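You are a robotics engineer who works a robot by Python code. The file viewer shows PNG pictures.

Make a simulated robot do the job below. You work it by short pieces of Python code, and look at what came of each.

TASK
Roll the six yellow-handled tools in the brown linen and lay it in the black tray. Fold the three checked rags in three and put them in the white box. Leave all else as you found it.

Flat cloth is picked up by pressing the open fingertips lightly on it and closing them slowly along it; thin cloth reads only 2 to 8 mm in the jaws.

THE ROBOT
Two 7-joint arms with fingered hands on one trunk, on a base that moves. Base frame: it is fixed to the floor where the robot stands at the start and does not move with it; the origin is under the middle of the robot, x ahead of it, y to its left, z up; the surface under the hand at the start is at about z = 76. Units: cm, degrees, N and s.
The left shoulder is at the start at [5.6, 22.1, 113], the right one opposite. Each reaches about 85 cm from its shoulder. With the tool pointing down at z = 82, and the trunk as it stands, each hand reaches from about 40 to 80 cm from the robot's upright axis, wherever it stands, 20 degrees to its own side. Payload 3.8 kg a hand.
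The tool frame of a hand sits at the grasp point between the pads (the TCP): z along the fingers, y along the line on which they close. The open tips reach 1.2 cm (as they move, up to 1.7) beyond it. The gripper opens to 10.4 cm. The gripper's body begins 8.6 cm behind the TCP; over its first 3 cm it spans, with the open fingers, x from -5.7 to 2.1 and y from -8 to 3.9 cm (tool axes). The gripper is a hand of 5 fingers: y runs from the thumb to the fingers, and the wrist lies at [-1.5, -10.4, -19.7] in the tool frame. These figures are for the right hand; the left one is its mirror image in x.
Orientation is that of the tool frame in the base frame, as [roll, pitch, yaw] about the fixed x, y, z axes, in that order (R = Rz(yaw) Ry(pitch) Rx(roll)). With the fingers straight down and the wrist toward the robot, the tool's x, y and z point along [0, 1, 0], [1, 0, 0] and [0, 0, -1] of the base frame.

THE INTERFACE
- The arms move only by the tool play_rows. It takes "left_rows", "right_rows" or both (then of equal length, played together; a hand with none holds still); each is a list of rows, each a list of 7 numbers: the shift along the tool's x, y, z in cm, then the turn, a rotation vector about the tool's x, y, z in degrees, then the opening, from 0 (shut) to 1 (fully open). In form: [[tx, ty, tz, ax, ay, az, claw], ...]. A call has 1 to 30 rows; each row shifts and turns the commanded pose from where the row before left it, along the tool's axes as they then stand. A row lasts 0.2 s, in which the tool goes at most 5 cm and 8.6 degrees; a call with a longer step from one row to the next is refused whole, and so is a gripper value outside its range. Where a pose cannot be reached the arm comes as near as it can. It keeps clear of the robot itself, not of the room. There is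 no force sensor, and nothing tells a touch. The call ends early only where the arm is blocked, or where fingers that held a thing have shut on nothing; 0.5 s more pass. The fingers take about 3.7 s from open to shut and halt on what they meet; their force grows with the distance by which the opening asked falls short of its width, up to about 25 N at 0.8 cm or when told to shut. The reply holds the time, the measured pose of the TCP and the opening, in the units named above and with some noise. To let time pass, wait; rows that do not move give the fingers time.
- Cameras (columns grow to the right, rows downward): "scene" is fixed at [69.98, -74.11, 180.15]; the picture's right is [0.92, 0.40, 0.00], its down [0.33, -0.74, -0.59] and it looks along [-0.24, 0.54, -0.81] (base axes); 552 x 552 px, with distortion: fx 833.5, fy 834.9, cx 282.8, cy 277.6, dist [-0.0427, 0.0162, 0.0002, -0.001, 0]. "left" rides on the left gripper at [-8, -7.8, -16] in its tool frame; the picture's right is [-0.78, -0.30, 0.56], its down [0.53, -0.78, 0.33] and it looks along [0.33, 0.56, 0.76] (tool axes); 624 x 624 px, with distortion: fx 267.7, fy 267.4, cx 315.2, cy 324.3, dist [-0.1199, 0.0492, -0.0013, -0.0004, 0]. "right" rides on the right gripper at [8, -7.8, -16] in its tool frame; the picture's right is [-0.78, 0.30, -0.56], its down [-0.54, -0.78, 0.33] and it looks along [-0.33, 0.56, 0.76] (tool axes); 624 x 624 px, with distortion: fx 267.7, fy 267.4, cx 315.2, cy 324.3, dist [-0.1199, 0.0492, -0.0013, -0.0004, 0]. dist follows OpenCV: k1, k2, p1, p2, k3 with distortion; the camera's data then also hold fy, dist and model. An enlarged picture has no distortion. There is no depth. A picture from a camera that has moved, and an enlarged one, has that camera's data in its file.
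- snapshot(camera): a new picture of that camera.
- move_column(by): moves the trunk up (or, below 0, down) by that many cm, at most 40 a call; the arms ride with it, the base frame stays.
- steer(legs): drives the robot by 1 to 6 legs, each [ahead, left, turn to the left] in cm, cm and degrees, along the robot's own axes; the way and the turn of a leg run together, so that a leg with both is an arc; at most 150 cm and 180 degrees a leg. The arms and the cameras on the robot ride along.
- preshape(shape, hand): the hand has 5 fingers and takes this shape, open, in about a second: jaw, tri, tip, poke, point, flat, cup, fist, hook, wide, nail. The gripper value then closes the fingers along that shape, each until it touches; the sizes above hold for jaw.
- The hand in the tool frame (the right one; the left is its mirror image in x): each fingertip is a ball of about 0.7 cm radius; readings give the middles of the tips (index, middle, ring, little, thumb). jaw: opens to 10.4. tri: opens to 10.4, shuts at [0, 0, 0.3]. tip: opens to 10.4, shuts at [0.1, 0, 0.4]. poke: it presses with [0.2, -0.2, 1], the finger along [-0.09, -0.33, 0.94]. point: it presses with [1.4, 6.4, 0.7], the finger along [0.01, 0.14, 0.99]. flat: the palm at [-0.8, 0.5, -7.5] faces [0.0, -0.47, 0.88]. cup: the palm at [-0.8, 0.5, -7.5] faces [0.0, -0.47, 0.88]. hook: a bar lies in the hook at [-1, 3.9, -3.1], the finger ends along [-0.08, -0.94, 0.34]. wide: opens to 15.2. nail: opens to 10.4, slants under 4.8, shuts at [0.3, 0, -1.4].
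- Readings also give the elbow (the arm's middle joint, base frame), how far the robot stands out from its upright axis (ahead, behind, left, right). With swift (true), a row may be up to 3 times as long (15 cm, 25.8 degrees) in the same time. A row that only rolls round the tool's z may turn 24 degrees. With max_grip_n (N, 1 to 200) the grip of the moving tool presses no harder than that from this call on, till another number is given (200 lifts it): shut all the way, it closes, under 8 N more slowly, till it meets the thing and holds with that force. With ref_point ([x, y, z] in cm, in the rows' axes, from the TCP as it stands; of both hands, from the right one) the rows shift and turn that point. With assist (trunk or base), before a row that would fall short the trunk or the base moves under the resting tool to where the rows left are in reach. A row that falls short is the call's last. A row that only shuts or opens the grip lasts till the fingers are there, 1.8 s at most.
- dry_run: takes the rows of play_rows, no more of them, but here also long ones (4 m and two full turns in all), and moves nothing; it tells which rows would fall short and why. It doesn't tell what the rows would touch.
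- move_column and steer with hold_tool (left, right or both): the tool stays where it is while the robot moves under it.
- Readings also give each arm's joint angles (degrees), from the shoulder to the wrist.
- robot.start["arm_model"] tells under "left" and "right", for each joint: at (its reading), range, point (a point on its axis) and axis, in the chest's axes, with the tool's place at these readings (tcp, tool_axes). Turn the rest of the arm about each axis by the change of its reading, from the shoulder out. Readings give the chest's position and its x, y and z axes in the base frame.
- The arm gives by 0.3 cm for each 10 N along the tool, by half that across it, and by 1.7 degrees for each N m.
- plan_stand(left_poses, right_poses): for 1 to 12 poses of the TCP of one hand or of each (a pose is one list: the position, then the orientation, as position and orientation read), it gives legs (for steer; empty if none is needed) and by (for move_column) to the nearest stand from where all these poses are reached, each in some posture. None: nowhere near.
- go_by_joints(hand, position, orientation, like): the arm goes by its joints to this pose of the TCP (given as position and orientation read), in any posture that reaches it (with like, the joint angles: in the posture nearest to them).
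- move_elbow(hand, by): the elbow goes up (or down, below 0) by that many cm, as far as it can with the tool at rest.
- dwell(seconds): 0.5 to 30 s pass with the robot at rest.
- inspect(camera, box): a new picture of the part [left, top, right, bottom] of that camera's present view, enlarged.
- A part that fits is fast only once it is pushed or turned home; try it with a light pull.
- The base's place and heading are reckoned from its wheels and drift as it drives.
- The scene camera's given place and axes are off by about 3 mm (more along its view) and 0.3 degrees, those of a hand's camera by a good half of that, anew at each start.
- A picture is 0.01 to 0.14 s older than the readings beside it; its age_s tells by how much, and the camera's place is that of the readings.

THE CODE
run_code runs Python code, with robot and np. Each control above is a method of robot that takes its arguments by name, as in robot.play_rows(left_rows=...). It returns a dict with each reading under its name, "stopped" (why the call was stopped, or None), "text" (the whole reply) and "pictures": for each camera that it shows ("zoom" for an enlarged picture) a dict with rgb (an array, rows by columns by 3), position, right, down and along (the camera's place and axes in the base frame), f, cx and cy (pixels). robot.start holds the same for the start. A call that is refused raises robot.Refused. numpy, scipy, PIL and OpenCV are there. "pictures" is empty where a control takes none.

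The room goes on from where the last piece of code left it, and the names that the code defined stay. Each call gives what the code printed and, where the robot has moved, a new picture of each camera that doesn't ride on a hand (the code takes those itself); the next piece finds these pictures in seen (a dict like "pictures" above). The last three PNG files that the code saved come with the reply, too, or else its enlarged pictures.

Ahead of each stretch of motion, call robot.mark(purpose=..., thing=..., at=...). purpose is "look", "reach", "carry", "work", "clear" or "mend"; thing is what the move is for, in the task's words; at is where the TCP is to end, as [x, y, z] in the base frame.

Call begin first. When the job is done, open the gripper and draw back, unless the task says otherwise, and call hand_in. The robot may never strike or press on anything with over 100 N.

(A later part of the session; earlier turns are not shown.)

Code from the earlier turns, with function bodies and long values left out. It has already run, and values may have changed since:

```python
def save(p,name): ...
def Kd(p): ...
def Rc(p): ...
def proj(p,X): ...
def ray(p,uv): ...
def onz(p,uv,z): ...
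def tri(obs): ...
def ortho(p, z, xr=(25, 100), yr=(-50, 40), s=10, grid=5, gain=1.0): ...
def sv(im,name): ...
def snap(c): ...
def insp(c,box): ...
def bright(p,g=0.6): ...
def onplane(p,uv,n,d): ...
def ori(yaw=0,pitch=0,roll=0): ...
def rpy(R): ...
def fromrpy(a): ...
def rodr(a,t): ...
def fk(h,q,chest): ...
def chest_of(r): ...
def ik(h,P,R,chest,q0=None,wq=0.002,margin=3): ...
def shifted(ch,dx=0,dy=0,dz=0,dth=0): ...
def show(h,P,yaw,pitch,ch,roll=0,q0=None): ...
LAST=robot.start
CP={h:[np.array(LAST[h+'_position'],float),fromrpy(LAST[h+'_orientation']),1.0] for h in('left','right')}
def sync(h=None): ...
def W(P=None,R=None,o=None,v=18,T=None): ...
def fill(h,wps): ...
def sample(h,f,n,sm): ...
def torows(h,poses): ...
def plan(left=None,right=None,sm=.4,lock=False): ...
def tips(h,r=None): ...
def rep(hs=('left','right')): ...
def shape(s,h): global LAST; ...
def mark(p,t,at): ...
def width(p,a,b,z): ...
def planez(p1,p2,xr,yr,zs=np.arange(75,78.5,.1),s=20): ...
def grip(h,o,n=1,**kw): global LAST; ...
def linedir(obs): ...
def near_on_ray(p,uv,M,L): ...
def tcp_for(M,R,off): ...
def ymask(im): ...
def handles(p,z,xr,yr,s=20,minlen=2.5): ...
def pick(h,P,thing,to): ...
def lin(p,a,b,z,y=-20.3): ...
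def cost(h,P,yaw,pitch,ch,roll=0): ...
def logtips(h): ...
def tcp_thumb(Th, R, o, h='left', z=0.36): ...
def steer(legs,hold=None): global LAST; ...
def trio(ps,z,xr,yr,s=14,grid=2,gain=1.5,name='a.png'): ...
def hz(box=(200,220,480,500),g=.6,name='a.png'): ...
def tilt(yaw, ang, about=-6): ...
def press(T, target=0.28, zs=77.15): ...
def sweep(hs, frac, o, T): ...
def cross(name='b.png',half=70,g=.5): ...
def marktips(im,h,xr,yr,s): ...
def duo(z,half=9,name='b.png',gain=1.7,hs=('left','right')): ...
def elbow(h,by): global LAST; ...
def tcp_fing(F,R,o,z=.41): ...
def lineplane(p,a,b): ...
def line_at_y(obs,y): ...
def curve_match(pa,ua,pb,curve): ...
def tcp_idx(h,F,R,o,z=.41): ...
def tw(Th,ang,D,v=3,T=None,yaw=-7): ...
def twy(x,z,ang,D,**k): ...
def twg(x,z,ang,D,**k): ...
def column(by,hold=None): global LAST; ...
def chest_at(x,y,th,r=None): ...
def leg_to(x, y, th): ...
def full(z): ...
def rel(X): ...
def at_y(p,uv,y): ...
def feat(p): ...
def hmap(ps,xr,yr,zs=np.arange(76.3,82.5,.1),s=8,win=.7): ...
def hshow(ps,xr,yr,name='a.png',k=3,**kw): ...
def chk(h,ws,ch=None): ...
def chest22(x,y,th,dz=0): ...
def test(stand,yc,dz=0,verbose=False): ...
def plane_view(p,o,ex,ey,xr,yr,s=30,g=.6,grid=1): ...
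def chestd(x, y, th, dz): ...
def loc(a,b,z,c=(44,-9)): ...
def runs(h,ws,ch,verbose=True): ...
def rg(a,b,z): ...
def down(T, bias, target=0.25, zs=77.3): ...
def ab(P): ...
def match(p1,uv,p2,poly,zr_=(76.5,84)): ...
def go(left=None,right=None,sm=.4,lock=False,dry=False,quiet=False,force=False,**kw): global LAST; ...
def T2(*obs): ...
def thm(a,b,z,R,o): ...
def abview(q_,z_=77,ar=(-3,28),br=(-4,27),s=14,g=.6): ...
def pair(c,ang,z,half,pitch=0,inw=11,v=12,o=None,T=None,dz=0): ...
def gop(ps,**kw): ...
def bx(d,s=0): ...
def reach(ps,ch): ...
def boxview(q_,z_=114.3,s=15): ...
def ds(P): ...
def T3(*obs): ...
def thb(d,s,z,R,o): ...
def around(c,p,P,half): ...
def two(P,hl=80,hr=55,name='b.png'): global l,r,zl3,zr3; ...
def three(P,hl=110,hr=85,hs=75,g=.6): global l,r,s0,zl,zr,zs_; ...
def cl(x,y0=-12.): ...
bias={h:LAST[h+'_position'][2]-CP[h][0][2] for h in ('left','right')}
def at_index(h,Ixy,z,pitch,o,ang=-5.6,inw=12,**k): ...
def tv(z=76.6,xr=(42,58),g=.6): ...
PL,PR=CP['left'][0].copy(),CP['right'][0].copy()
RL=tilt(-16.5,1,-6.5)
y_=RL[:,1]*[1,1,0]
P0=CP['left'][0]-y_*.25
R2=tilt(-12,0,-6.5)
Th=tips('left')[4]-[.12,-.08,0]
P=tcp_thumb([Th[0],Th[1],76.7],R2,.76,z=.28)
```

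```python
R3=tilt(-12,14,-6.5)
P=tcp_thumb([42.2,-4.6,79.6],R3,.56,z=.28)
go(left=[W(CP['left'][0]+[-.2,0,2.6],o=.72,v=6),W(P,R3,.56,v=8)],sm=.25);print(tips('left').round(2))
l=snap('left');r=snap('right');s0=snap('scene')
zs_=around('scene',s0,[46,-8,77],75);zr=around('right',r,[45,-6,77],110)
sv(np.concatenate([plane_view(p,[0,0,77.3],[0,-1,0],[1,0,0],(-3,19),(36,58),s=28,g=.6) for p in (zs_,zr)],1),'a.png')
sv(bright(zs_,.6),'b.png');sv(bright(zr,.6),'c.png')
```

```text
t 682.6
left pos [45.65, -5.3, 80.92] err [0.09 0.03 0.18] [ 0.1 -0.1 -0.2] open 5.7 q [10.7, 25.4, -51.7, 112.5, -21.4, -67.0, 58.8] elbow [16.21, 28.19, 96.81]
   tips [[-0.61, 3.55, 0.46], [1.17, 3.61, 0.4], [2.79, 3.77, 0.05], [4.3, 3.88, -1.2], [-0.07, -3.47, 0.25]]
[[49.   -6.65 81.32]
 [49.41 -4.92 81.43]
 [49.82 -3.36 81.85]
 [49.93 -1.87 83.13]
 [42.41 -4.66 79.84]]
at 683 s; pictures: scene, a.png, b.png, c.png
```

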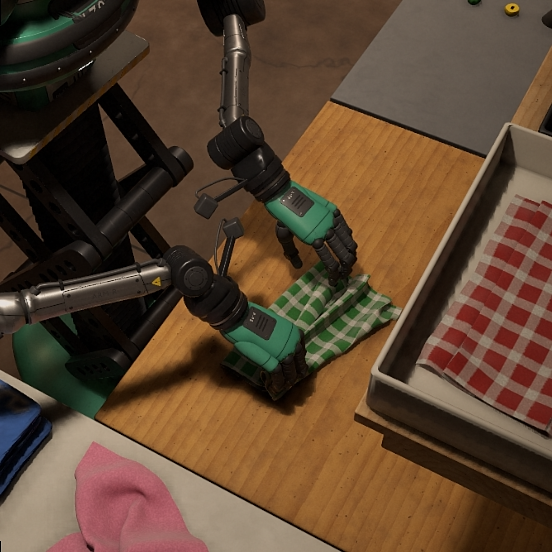

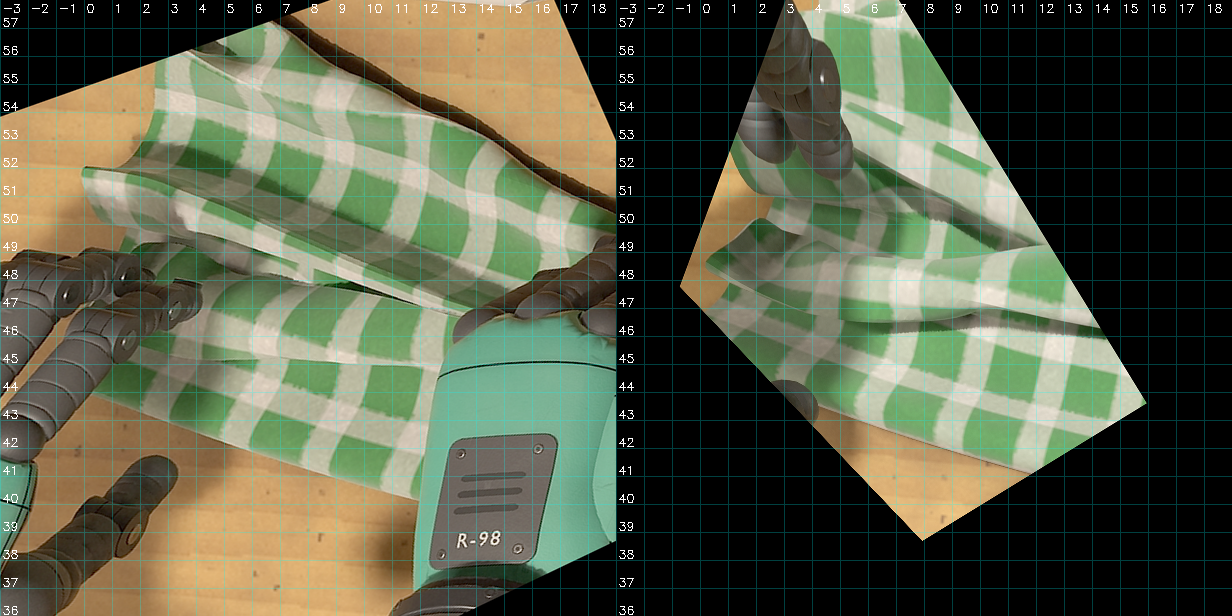

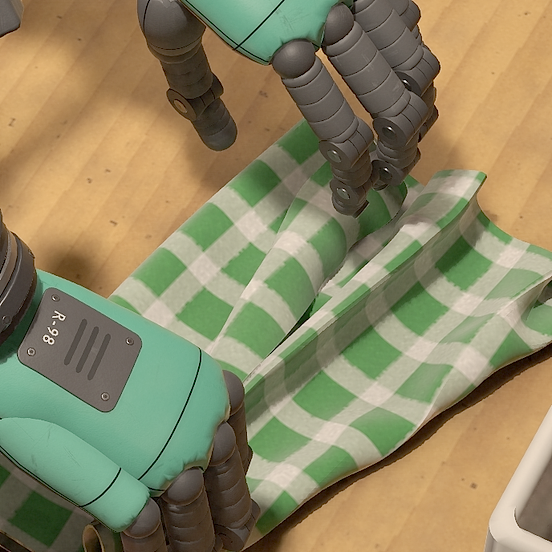

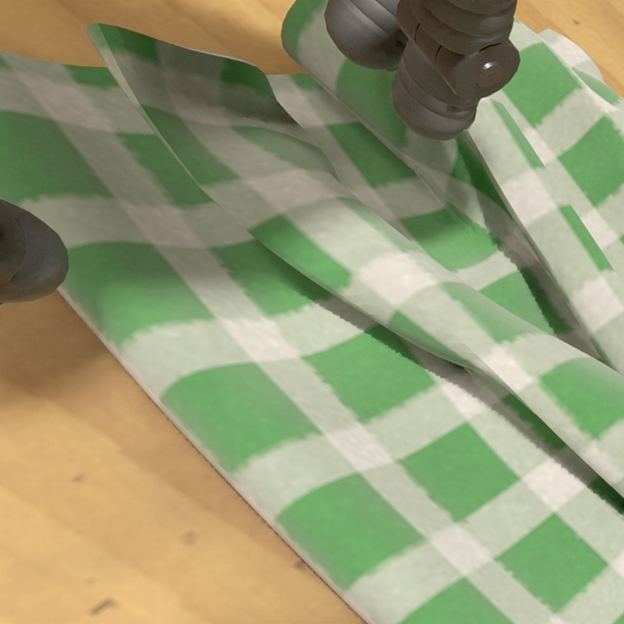

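```python
mark('mend','green rag',[43.6,-4,78.3])
RR=tilt(3.5,0.5,-6.5);yR=RR[:,1]*[1,1,0];PR=CP['right'][0].copy()
Ls=[W(tcp_thumb([44.3,-3.6,78.6],R3,.56,z=.28),R3,v=5),W(tcp_thumb([44.3,-3.6,76.8],R3,.56,z=.28),v=3),W(tcp_thumb([40.0,-3.0,76.8],R3,.56,z=.28),T=1.8)]
Rs=[W([*PR[:2],77.6],RR,v=3),W([*PR[:2],77.0],v=3),W(np.array([*PR[:2],77.05])+yR*2.0,o=.46,T=1.8)]
go(left=Ls,right=Rs,lock=True,sm=0.15);print(tips('left').round(2),tips('right').round(2))
l=snap('left');r=snap('right');s0=snap('scene')
sv(bright(around('scene',s0,[46,-11,77],110),.6),'b.png')
sv(np.concatenate([ortho(l,77,xr=(32,62),yr=(-28,6),s=18,grid=2,gain=1.2),ortho(r,77,xr=(32,62),yr=(-28,6),s=18,grid=2,gain=1.2)],1),'c.png')
sv(np.concatenate([bright(l),bright(r)],1),'a.png')
```

```text
t 686.3
left pos [43.43, -3.78, 78.35] err [ 0.07 -0.05  0.41] [-0.1 -0.  -0.2] open 5.97 q [5.6, 27.6, -51.5, 112.6, -25.3, -63.4, 61.8] elbow [14.02, 29.61, 96.78]
   tips [[-0.61, 3.66, 0.42], [1.1, 3.72, 0.4], [2.79, 3.77, 0.05], [4.3, 3.88, -1.2], [0.01, -3.82, 0.29]]
right pos [48.89, -21.02, 77.66] err [-0.13  0.08  0.61] [ 0.1  0.5 -0.2] open 5.49 q [37.3, 40.0, -65.6, 98.8, 19.2, -54.8, 51.6] elbow [13.89, -43.81, 104.41]
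   tips [[0.61, 3.16, 0.46], [-1.11, 3.15, 0.43], [-2.78, 3.08, -0.07], [-4.2, 3.41, -1.16], [0.01, -3.97, 0.24]]
[[46.87 -5.15 78.82]
 [47.28 -3.49 78.88]
 [47.6  -1.83 79.27]
 [47.71 -0.34 80.54]
 [39.88 -2.99 77.14]] [[ 52.01 -20.23  77.2 ]
 [ 52.1  -21.95  77.23]
 [ 52.12 -23.62  77.73]
 [ 52.54 -25.02  78.82]
 [ 44.93 -21.24  77.42]]
at 687 s; pictures: scene, b.png, c.png, a.png
```

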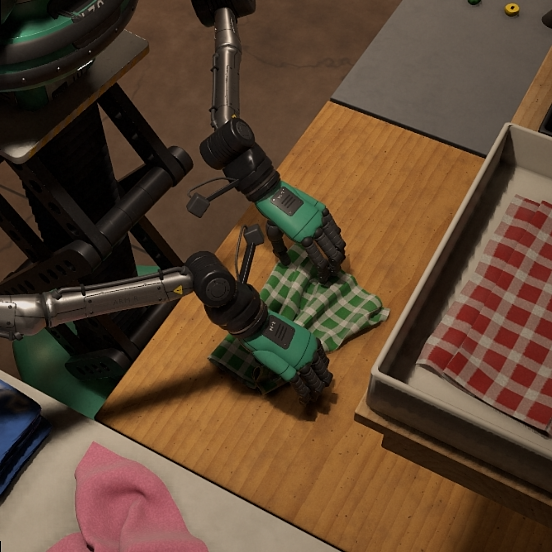

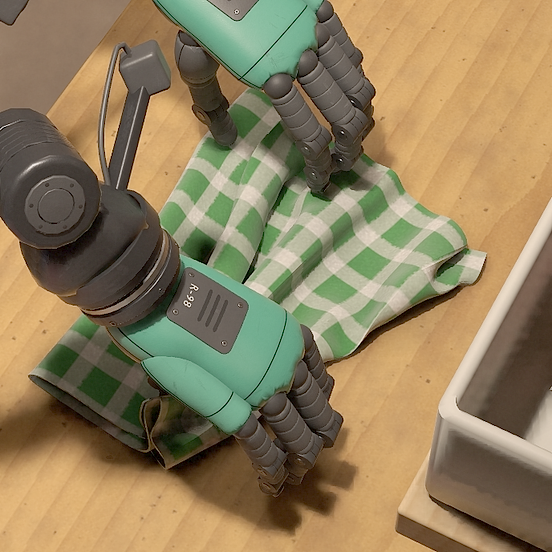

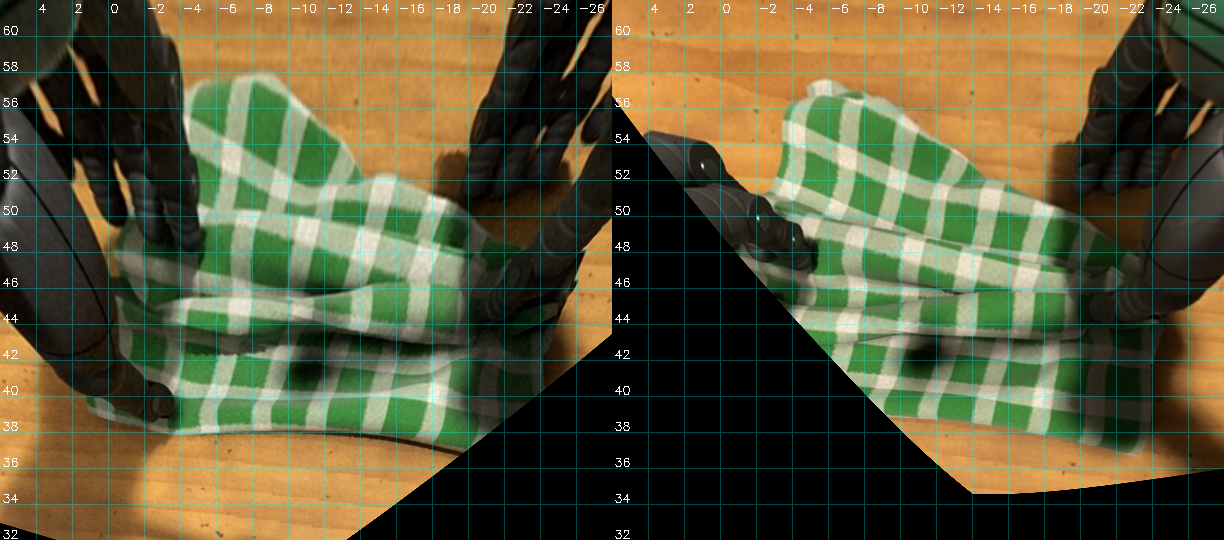

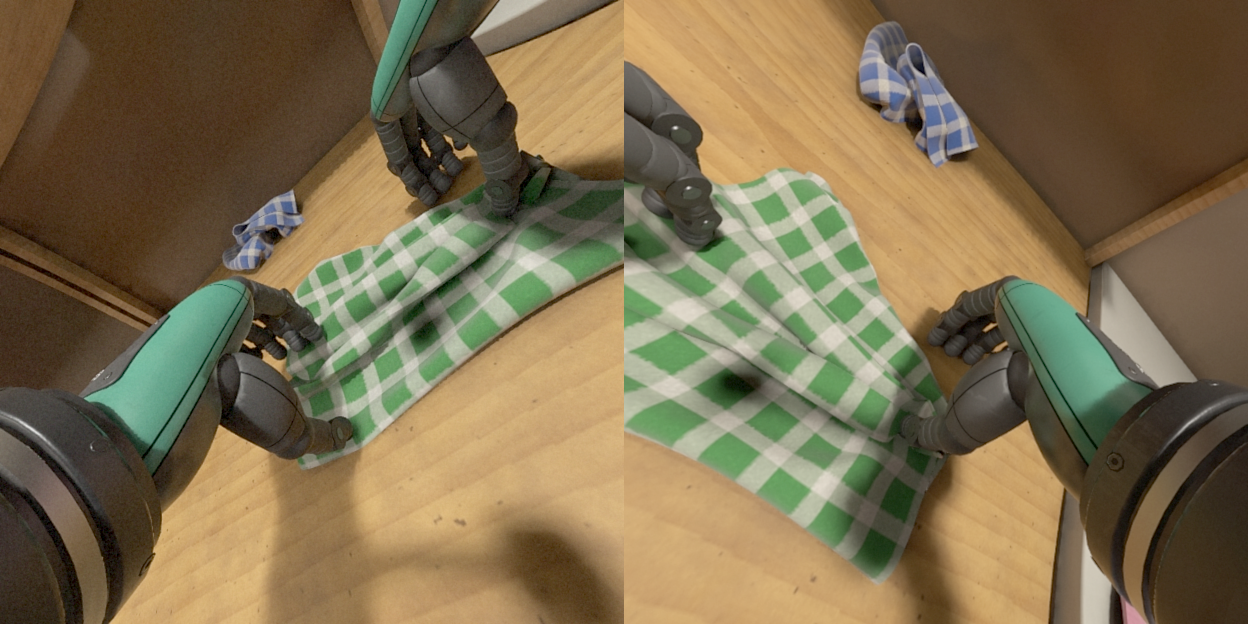

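```python
mark('mend','green rag',[38,-20.5,77.4])
pp=pair((39.3,-11.7),-4,81,8.9,-2,8,8,o=.33)
go(left=[W(CP['left'][0]+[0,0,2.5],o=.52,v=6),pp[0]],right=[W(CP['right'][0]+[0,0,3.2],o=.46,v=7),pp[1]],lock=True,sm=.25)
l=snap('left');r=snap('right');s0=snap('scene')
sv(bright(around('scene',s0,[44,-11,77],110),.6),'b.png')
sv(np.concatenate([ortho(l,76.8,xr=(32,62),yr=(-28,6),s=18,grid=2,gain=1.2),ortho(r,76.8,xr=(32,62),yr=(-28,6),s=18,grid=2,gain=1.2)],1),'c.png')
a,b=hz((150,180,480,510))
```

```text
t 689.0
left pos [39.98, -2.81, 81.19] err [0.06 0.01 0.19] [-0.  -0.1 -0.3] open 3.54 q [8.0, 27.9, -47.4, 120.9, -4.5, -79.3, 51.3] elbow [15.28, 29.58, 97.19]
   tips [[-0.62, 2.36, 0.41], [1.17, 2.42, 0.34], [2.8, 2.56, 0.02], [4.29, 2.66, -1.22], [0.03, -2.5, 0.3]]
right pos [38.56, -20.54, 81.27] err [-0.12  0.04  0.27] [ 0.   0.1 -0.4] open 3.51 q [29.7, 53.3, -65.4, 123.1, 15.4, -63.7, 59.7] elbow [8.49, -47.99, 106.7]
   tips [[0.55, 2.41, 0.44], [-1.05, 2.33, 0.4], [-2.68, 2.51, -0.06], [-4.21, 2.65, -1.19], [-0.03, -2.51, 0.31]]
at 689 s; pictures: scene, b.png, c.png, a.png
```

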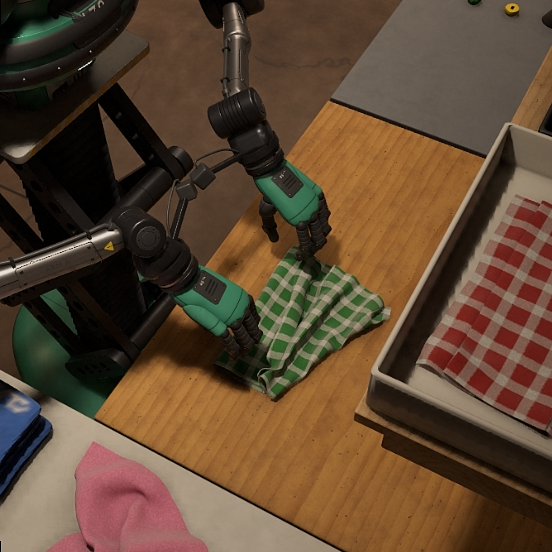

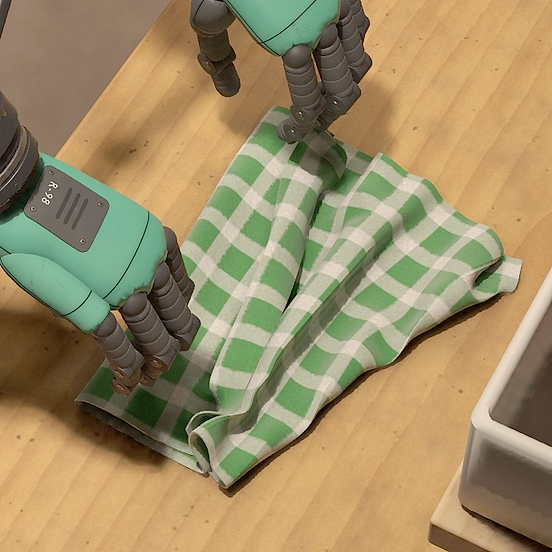

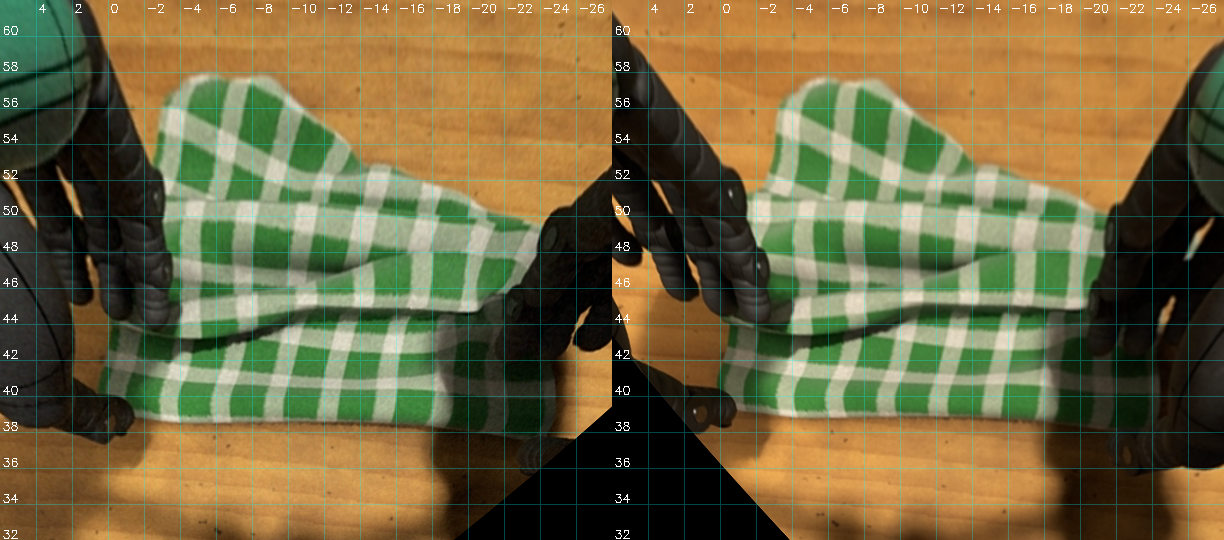

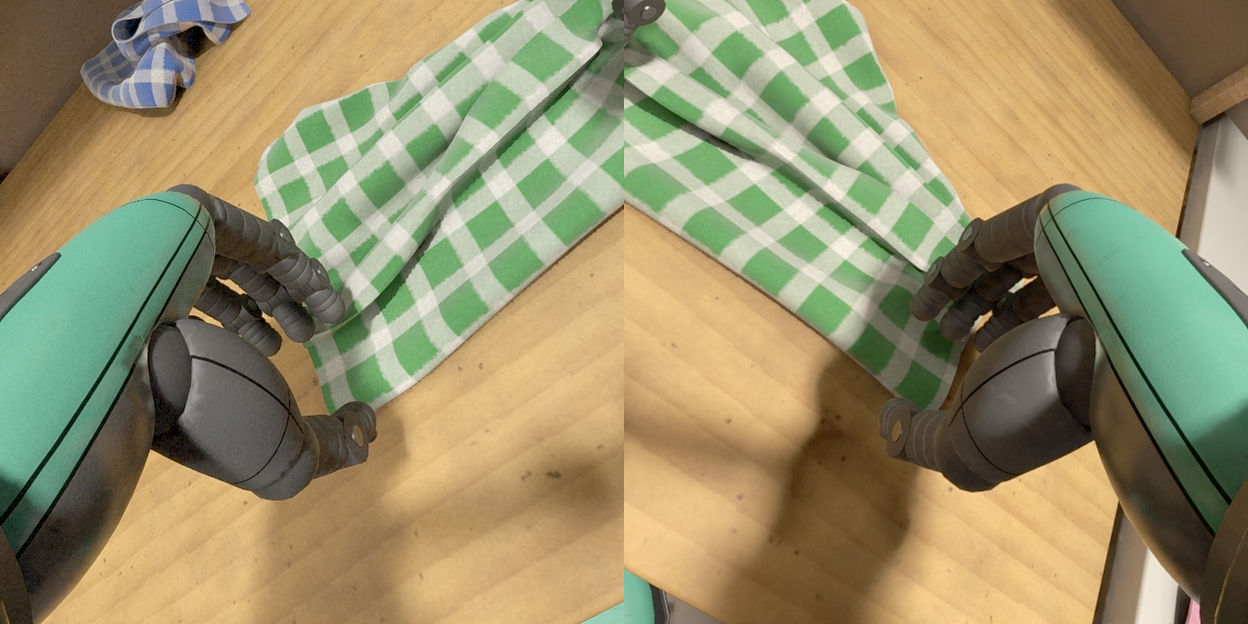

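```python
ang=-2.0;nose={'left':(38.65,-3.0),'right':(38.15,-20.9)};ws={}
for h in nose:
    s=-1 if h=='left' else 1;R=tilt(ang+s*9,3.5,ang);o=.27
    P=tcp_thumb([nose[h][0]-.95,nose[h][1]-s*.35,76.7],R,o,z=.28)
    ws[h]=[W([P[0]-(.08 if h=='left' else -.08),P[1],78.8],R,o,v=5),W([P[0]-(.08 if h=='left' else -.08),P[1],77.0 if h=='left' else 77.03],v=3)]
go(**ws,lock=True,sm=.2)
pr={h:round(LAST[h+'_position'][2]-CP[h][0][2]-bias[h],2) for h in bias};print(pr);print(tips('left').round(2),tips('right').round(2))
a,b=hz((240,280,420,460))
```

```text
t 690.6
left pos [39.71, -3.02, 77.52] err [0.05 0.03 0.52] [-0.2 -0.1 -0.3] open 2.88 q [5.0, 28.4, -51.2, 115.9, -15.0, -70.8, 58.1] elbow [13.8, 30.0, 97.09]
   tips [[-0.67, 2.11, 0.36], [1.03, 2.12, 0.46], [2.68, 2.21, -0.08], [4.26, 2.38, -1.23], [0.04, -2.22, 0.32]]
right pos [39.19, -20.89, 77.5] err [-0.16  0.1   0.47] [-0.1 -0.1 -0.2] open 3.03 q [26.6, 52.8, -68.5, 117.3, 4.2, -53.4, 62.5] elbow [7.61, -47.71, 105.99]
   tips [[0.61, 1.99, 0.32], [-1.1, 2.27, 0.36], [-2.7, 2.24, 0.04], [-4.1, 2.42, -1.22], [0.0, -2.22, 0.31]]
{'left': np.float64(0.33), 'right': np.float64(0.24)}
[[41.67 -4.09 77.29]
 [42.02 -2.43 77.2 ]
 [42.39 -0.82 77.76]
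 [42.8   0.7  78.93]
 [37.57 -2.55 77.06]] [[ 41.11 -20.05  77.29]
 [ 41.59 -21.71  77.29]
 [ 41.73 -23.3   77.63]
 [ 42.   -24.67  78.92]
 [ 37.01 -21.16  77.06]]
at 691 s; pictures: scene, a.png
```

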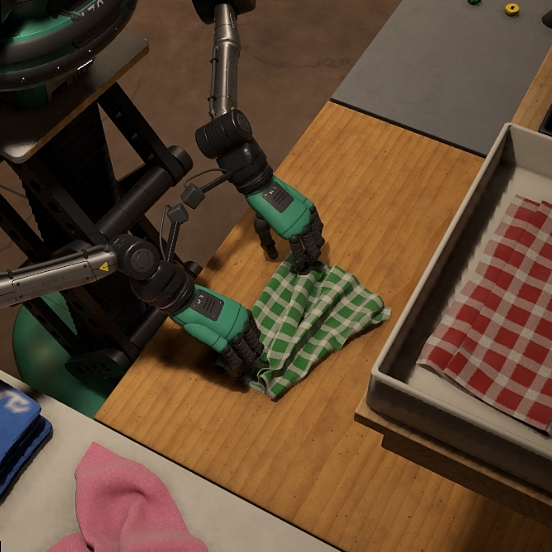

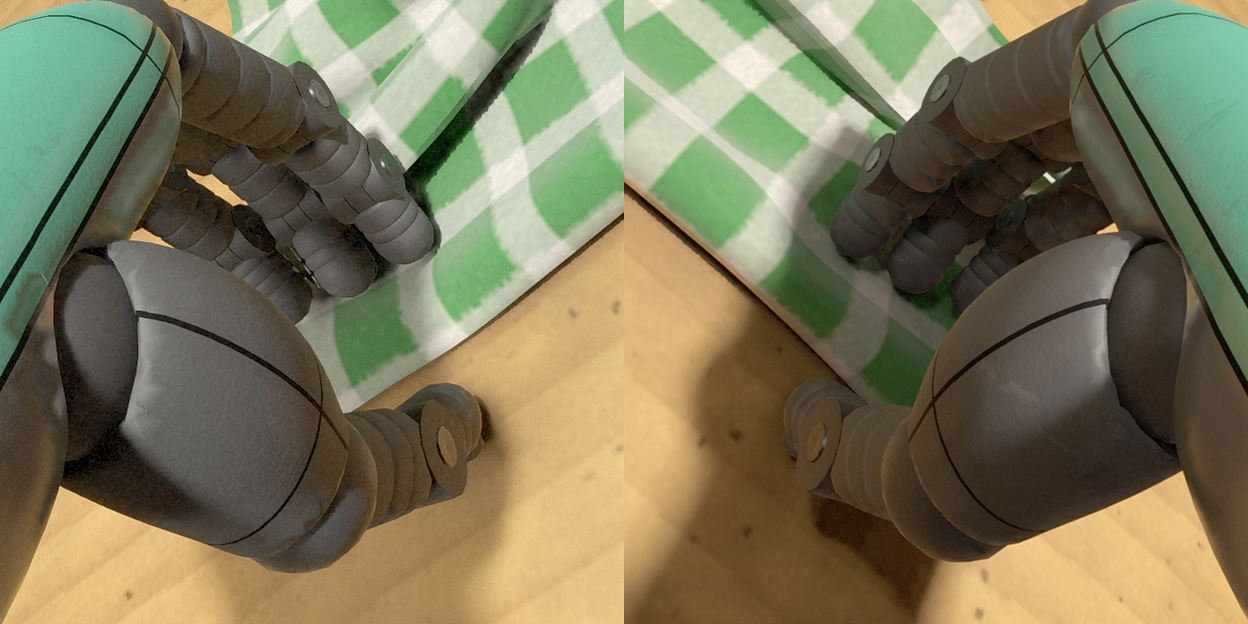

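```python
mark('work','green rag',[38,-21,77.4])
ws={}
for h in ('left','right'):
    s=-1 if h=='left' else 1;R=tilt(ang+s*9,2.5,ang);y_=R[:,1]*[1,1,0];P0=CP[h][0]
    ws[h]=[W(P0+[0,0,-.1],R,T=.3),W(P0+[0,0,-.14]-y_*.75,R,o=.16,T=1.0)]
go(**ws,lock=True,sm=0);print(tips('left').round(2),tips('right').round(2))
a,b=hz((260,300,400,440))
s0=snap('scene');sv(bright(around('scene',s0,[39,-21,77],35),.5),'b.png')
```

```text
t 692.8
left pos [39.13, -2.89, 77.33] err [0.2  0.02 0.47] [-0.2 -0.6 -0.4] open 1.17 q [4.3, 28.7, -51.3, 116.5, -15.2, -71.0, 58.2] elbow [13.38, 30.2, 97.09]
   tips [[-0.56, 0.86, 0.27], [1.15, 1.15, 0.22], [2.79, 0.93, 0.02], [4.3, 1.12, -1.18], [-0.04, -0.52, 0.0]]
right pos [38.58, -20.96, 77.32] err [-0.02  0.12  0.43] [ 0.  -0.2 -0.1] open 1.38 q [26.2, 53.5, -68.6, 118.0, 4.8, -53.4, 62.4] elbow [7.3, -47.9, 106.19]
   tips [[0.54, 1.2, 0.28], [-1.14, 1.3, 0.28], [-2.72, 0.99, -0.01], [-4.22, 1.18, -1.21], [0.08, -0.92, 0.23]]
[[39.88 -3.61 77.1 ]
 [40.49 -1.99 77.18]
 [40.59 -0.34 77.37]
 [41.01  1.11 78.59]
 [38.61 -2.83 77.3 ]] [[ 39.72 -20.28  77.09]
 [ 40.02 -21.94  77.11]
 [ 39.89 -23.54  77.4 ]
 [ 40.2  -25.01  78.61]
 [ 37.67 -20.99  77.05]]
at 694 s; pictures: scene, a.png, b.png
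```

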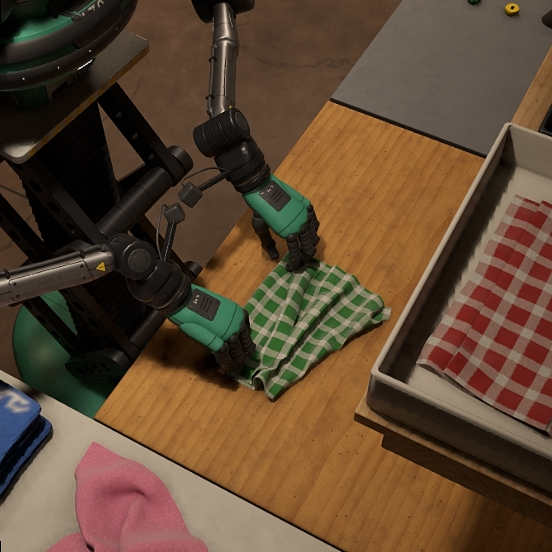

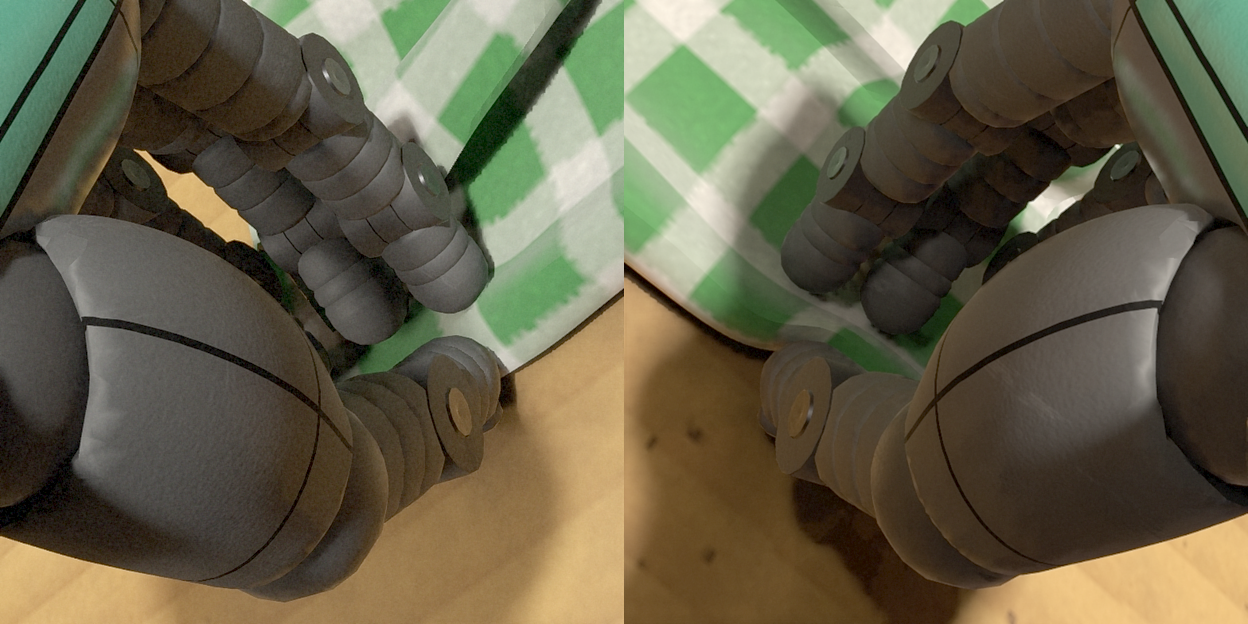

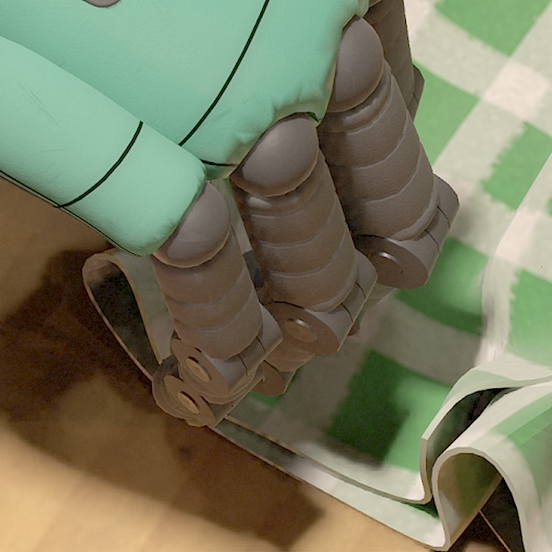

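```python
R=CP['right'][1];y_=R[:,1]*[1,1,0];P0=CP['right'][0].copy()
go(right=[W(P0+[0,0,.05]-y_*.3,o=0,T=.9)],sm=0);print(tips('right').round(2))
three(np.array(LAST['right_position'])+[0,1,0],60,45,35,.5)
```

```text
t 695.6
right pos [38.35, -21.08, 77.44] err [0.04 0.04 0.5 ] [ 0.  -0.2 -0.2] open 0.45 q [25.9, 54.0, -68.5, 118.5, 4.6, -53.5, 62.6] elbow [7.1, -47.99, 106.3]
   tips [[0.84, 0.94, 0.43], [-1.11, 0.99, 0.42], [-2.76, 0.51, -0.05], [-4.19, 0.72, -1.22], [0.3, -0.42, 0.06]]
[[ 39.2  -20.14  77.05]
 [ 39.48 -22.07  77.07]
 [ 39.18 -23.76  77.53]
 [ 39.5  -25.15  78.72]
 [ 37.9  -20.83  77.36]]
at 696 s; pictures: scene, a.png, b.png, c.png
```

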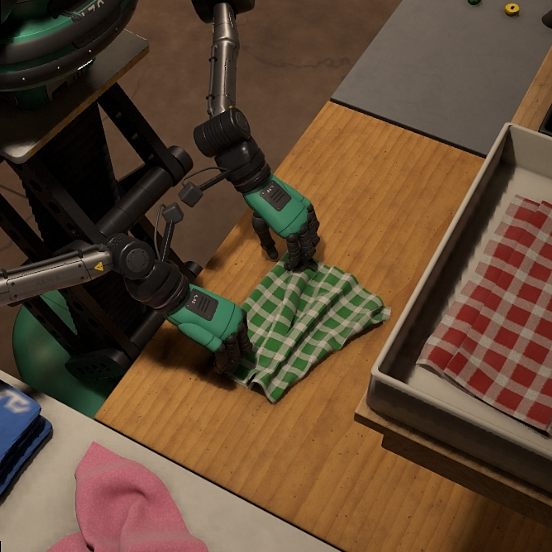

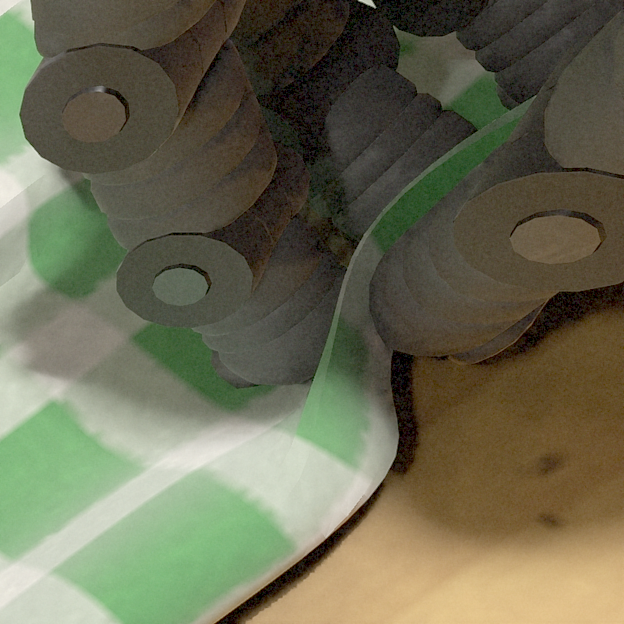

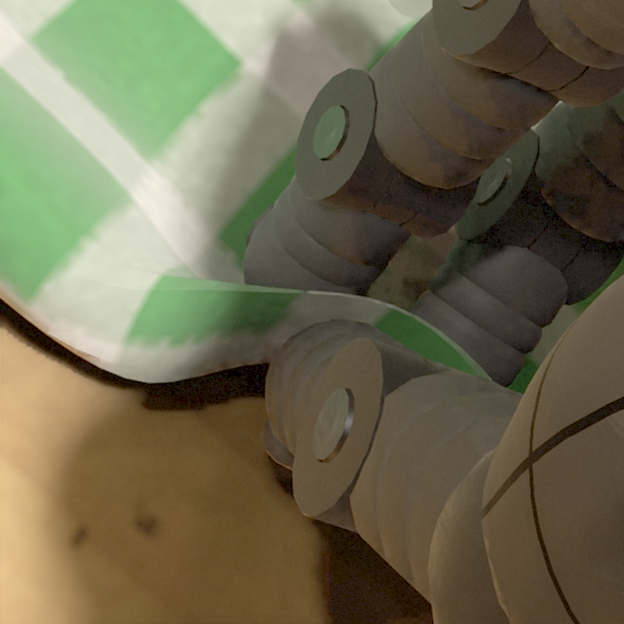

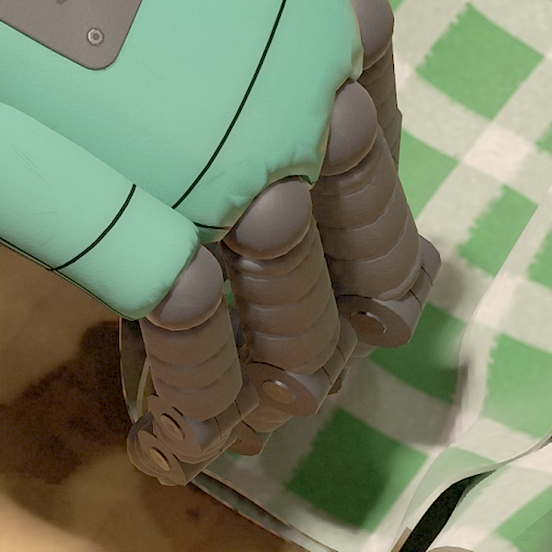

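```python
mark('mend','green rag',[39,-3,77.4])
o=.28;Ra=tilt(ang-9,14,ang);Rb=tilt(ang-9,1.5,ang)
Pa=tcp_thumb([37.8,-2.6,77.5],Ra,o,z=.28);Pb=tcp_thumb([37.8,-2.6,76.7],Rb,o,z=.28)
go(left=[W(CP['left'][0]+[0,0,1.2],tilt(ang-9,8,ang),T=.4),W(Pa+[0,0,.3],Ra,o,T=.8),W([Pb[0],Pb[1],78.3],Rb,T=.5),W([Pb[0],Pb[1],76.88],v=3)],right=[W(CP['right'][0]+[0,0,.8],T=.4),W(T=.8),W(T=.5),W(T=.5)],sm=.15)
print(round(LAST['left_position'][2]-CP['left'][0][2]-.2,2),tips('left').round(2));tv()
```

```text
t 698.7
left pos [40.04, -3.01, 77.44] err [0.13 0.   0.56] [-0.2 -0.5 -0.3] open 2.88 q [5.2, 27.4, -49.7, 115.3, -12.6, -71.3, 56.0] elbow [13.9, 29.61, 96.89]
   tips [[-0.55, 2.14, 0.41], [1.14, 2.05, 0.42], [2.84, 2.19, 0.03], [4.25, 2.42, -1.15], [0.15, -2.23, 0.26]]
right pos [38.15, -21.05, 78.0] err [-0.16  0.07  0.26] [-0.   0.1 -0.2] open 0.36 q [26.1, 54.5, -68.2, 119.7, 5.5, -54.4, 62.2] elbow [7.1, -48.2, 106.5]
   tips [[1.07, 0.79, 0.38], [-1.01, 0.96, 0.45], [-2.71, 0.47, 0.06], [-4.18, 0.57, -1.27], [0.3, -0.42, 0.06]]
0.36 [[42.04 -3.97 77.1 ]
 [42.29 -2.3  77.09]
 [42.74 -0.65 77.49]
 [43.2   0.69 78.68]
 [37.89 -2.43 77.1 ]]
at 699 s; pictures: scene, a.png
```

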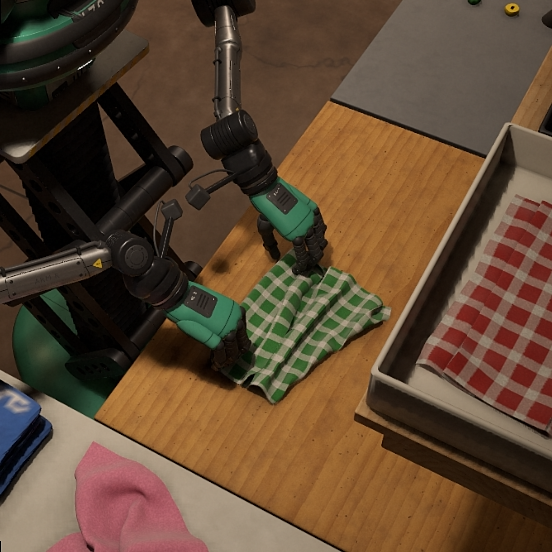

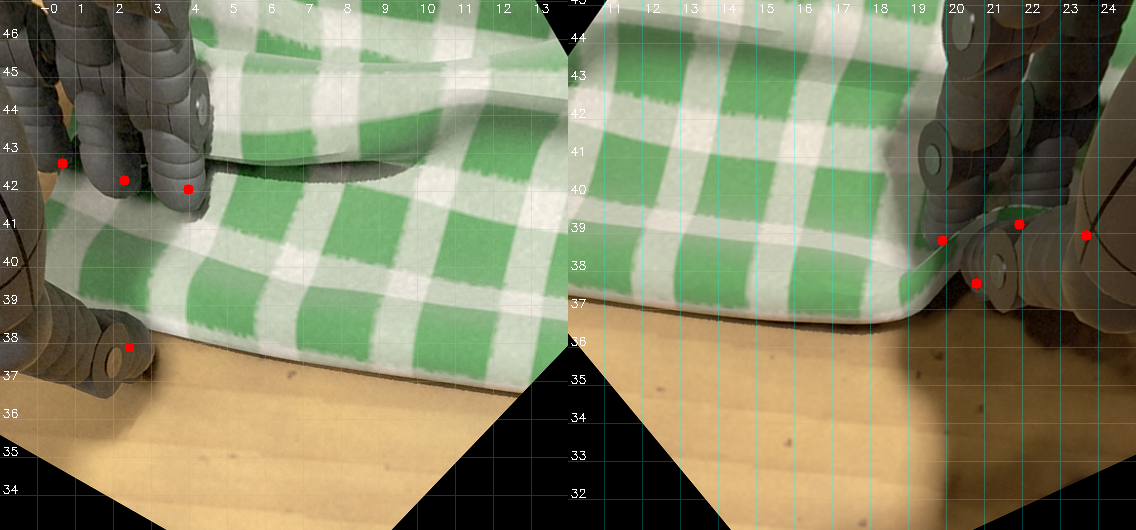

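```python
mark('work','green rag',[38.5,-2.8,77.4])
y_=Rb[:,1]*[1,1,0];P0=CP['left'][0].copy()
go(left=[W(P0+[0,0,-.06]-y_*.85,o=.15,T=1.2),W(P0+[0,0,.05]-y_*1.35,tilt(ang-9,4,ang),o=0,T=.9)],sm=0);print(tips('left').round(2))
three(np.array(LAST['left_position'])+[0,-1,0],45,60,35,.5)
```

```text
t 701.5
left pos [38.81, -2.69, 77.4] err [0.23 0.06 0.47] [-0.2 -0.2 -0.4] open 0.54 q [3.3, 29.3, -51.6, 117.4, -17.0, -70.5, 59.1] elbow [12.99, 30.5, 97.2]
   tips [[-0.65, 1.1, 0.35], [1.12, 0.59, 0.15], [2.81, 0.48, 0.07], [4.34, 0.71, -1.23], [-0.3, -0.15, -0.05]]
[[ 3.978e+01 -3.550e+00  7.713e+01]
 [ 3.962e+01 -1.710e+00  7.730e+01]
 [ 3.984e+01 -3.000e-02  7.739e+01]
 [ 4.027e+01  1.430e+00  7.872e+01]
 [ 3.860e+01 -2.950e+00  7.744e+01]]
at 701 s; pictures: scene, a.png, b.png, c.png
```

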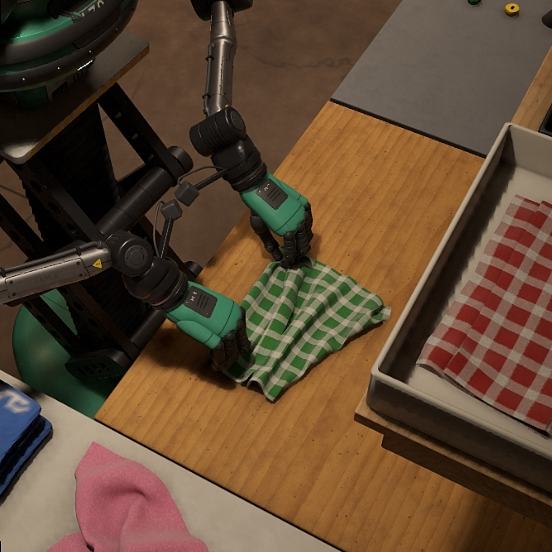

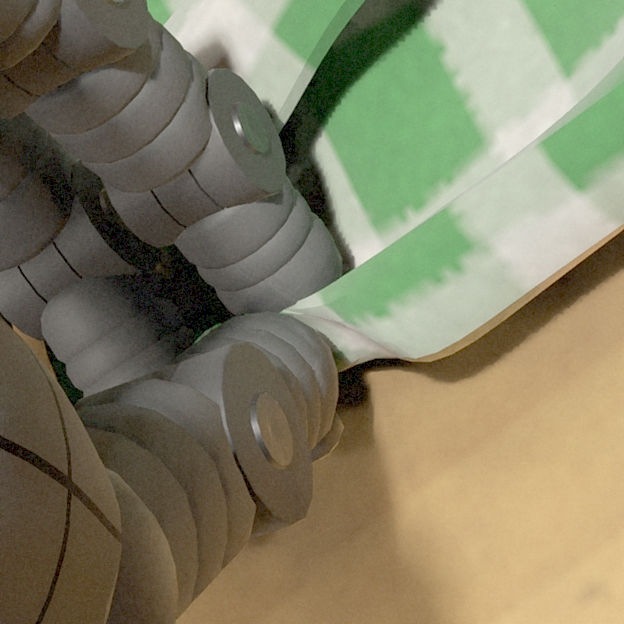

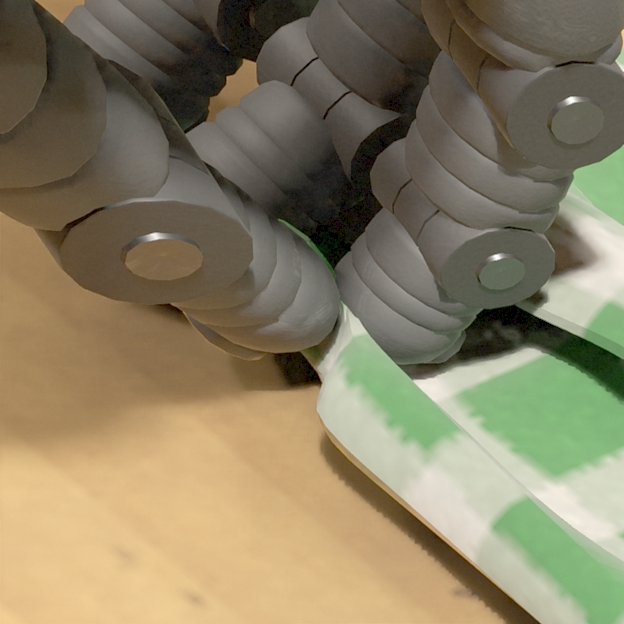

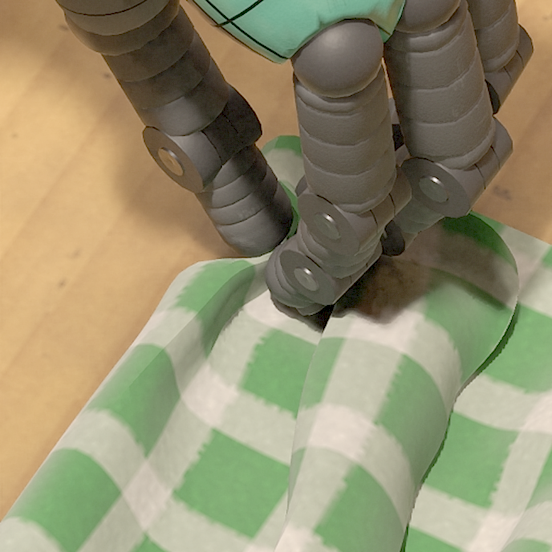

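```python
mark('carry','green rag',[44,-21,103])
go(left=[W([CP['left'][0][0]+.3,CP['left'][0][1]-.2,79.2],v=3),W([40,-3.0,85],v=7)],right=[W([38.6,-21,79.4],v=3),W([39.4,-21,85],v=7)],lock=True,sm=.2)
a,b=hz((200,230,480,510))
s0=snap('scene');sv(bright(around('scene',s0,[43,-12,81],115),.55),'b.png')
```

```text
STOPPED [] stopped in row 10 (left hand): the held thing left the tool; the commanded pose is now the measured one clock: 703.9
left_position: [40.11, -2.9, 85.22]
left_orientation: [176.0, -0.6, 78.6]
left_opening: 0.0
left_shape: jaw
left_fingertips: [[-0.83, 0.27, 0.09], [1.21, 0.42, 0.29], [2.79, 0.32, 0.18], [4.21, 0.47, -1.24], [0.11, 1.2, -0.24]]
left_joint angles: [7.2, 27.9, -47.7, 127.3, -10.7, -82.5, 51.9]
left_elbow: [14.89, 29.71, 97.11]
right_position: [39.28, -20.95, 85.26]
right_orientation: [1
at 704 s; pictures: scene, a.png, b.png
```

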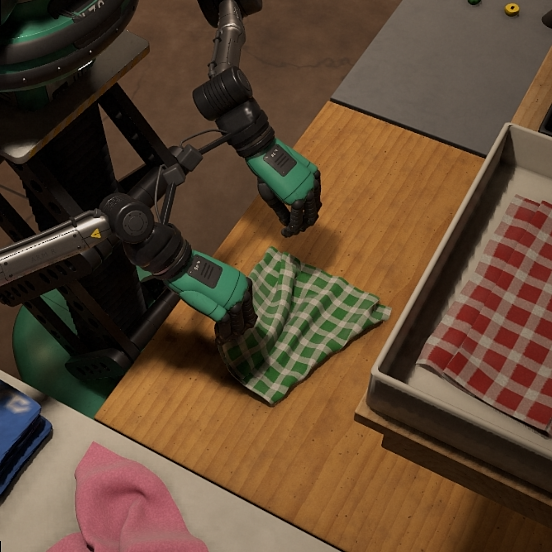

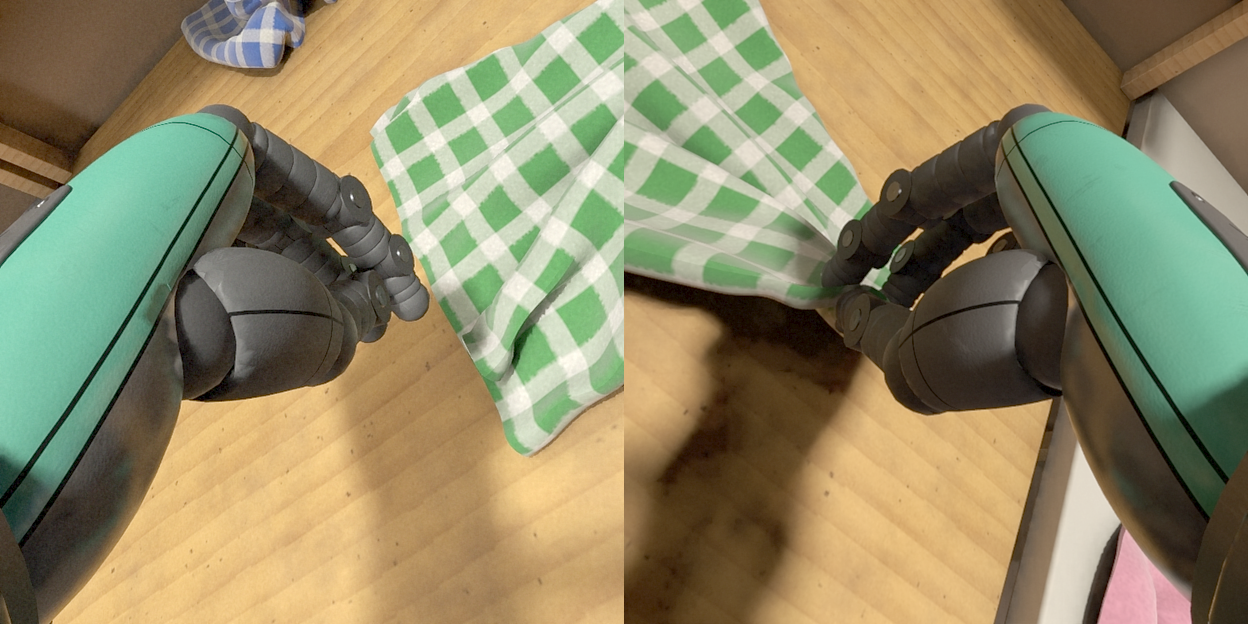

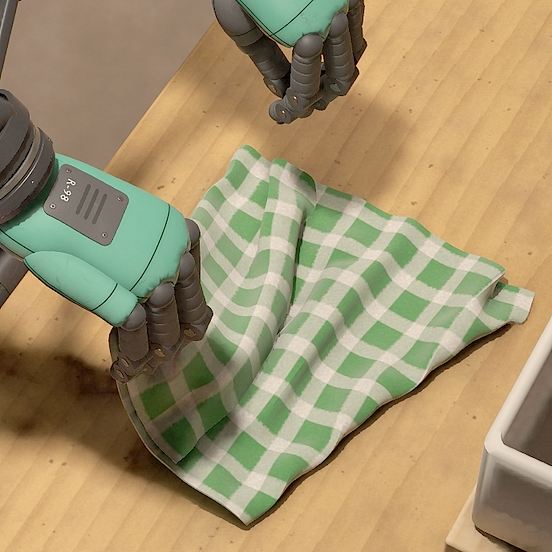

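```python
rep();CP['left'][2]=0;CP['right'][2]=0
three([39.5,-7,78.5],110,130,60,.55)
```

```text
left pos [40.11, -2.9, 85.22] err [0. 0. 0.] [0. 0. 0.] open 0.0 q [7.2, 27.9, -47.7, 127.3, -10.7, -82.5, 51.9] elbow [14.89, 29.71, 97.11]
   tips [[-0.83, 0.27, 0.09], [1.21, 0.42, 0.29], [2.79, 0.32, 0.18], [4.21, 0.47, -1.24], [0.11, 1.2, -0.24]]
right pos [39.28, -20.95, 85.26] err [0. 0. 0.] [0. 0. 0.] open 0.18 q [31.3, 57.4, -63.8, 128.7, 15.8, -62.7, 58.1] elbow [8.09, -49.39, 108.51]
   tips [[1.07, 0.79, 0.38], [-1.01, 0.93, 0.38], [-2.68, 0.33, -0.08], [-4.18, 0.57, -1.27], [0.12, -0.08, -0.05]]
at 704 s; pictures: a.png, b.png, c.png
```

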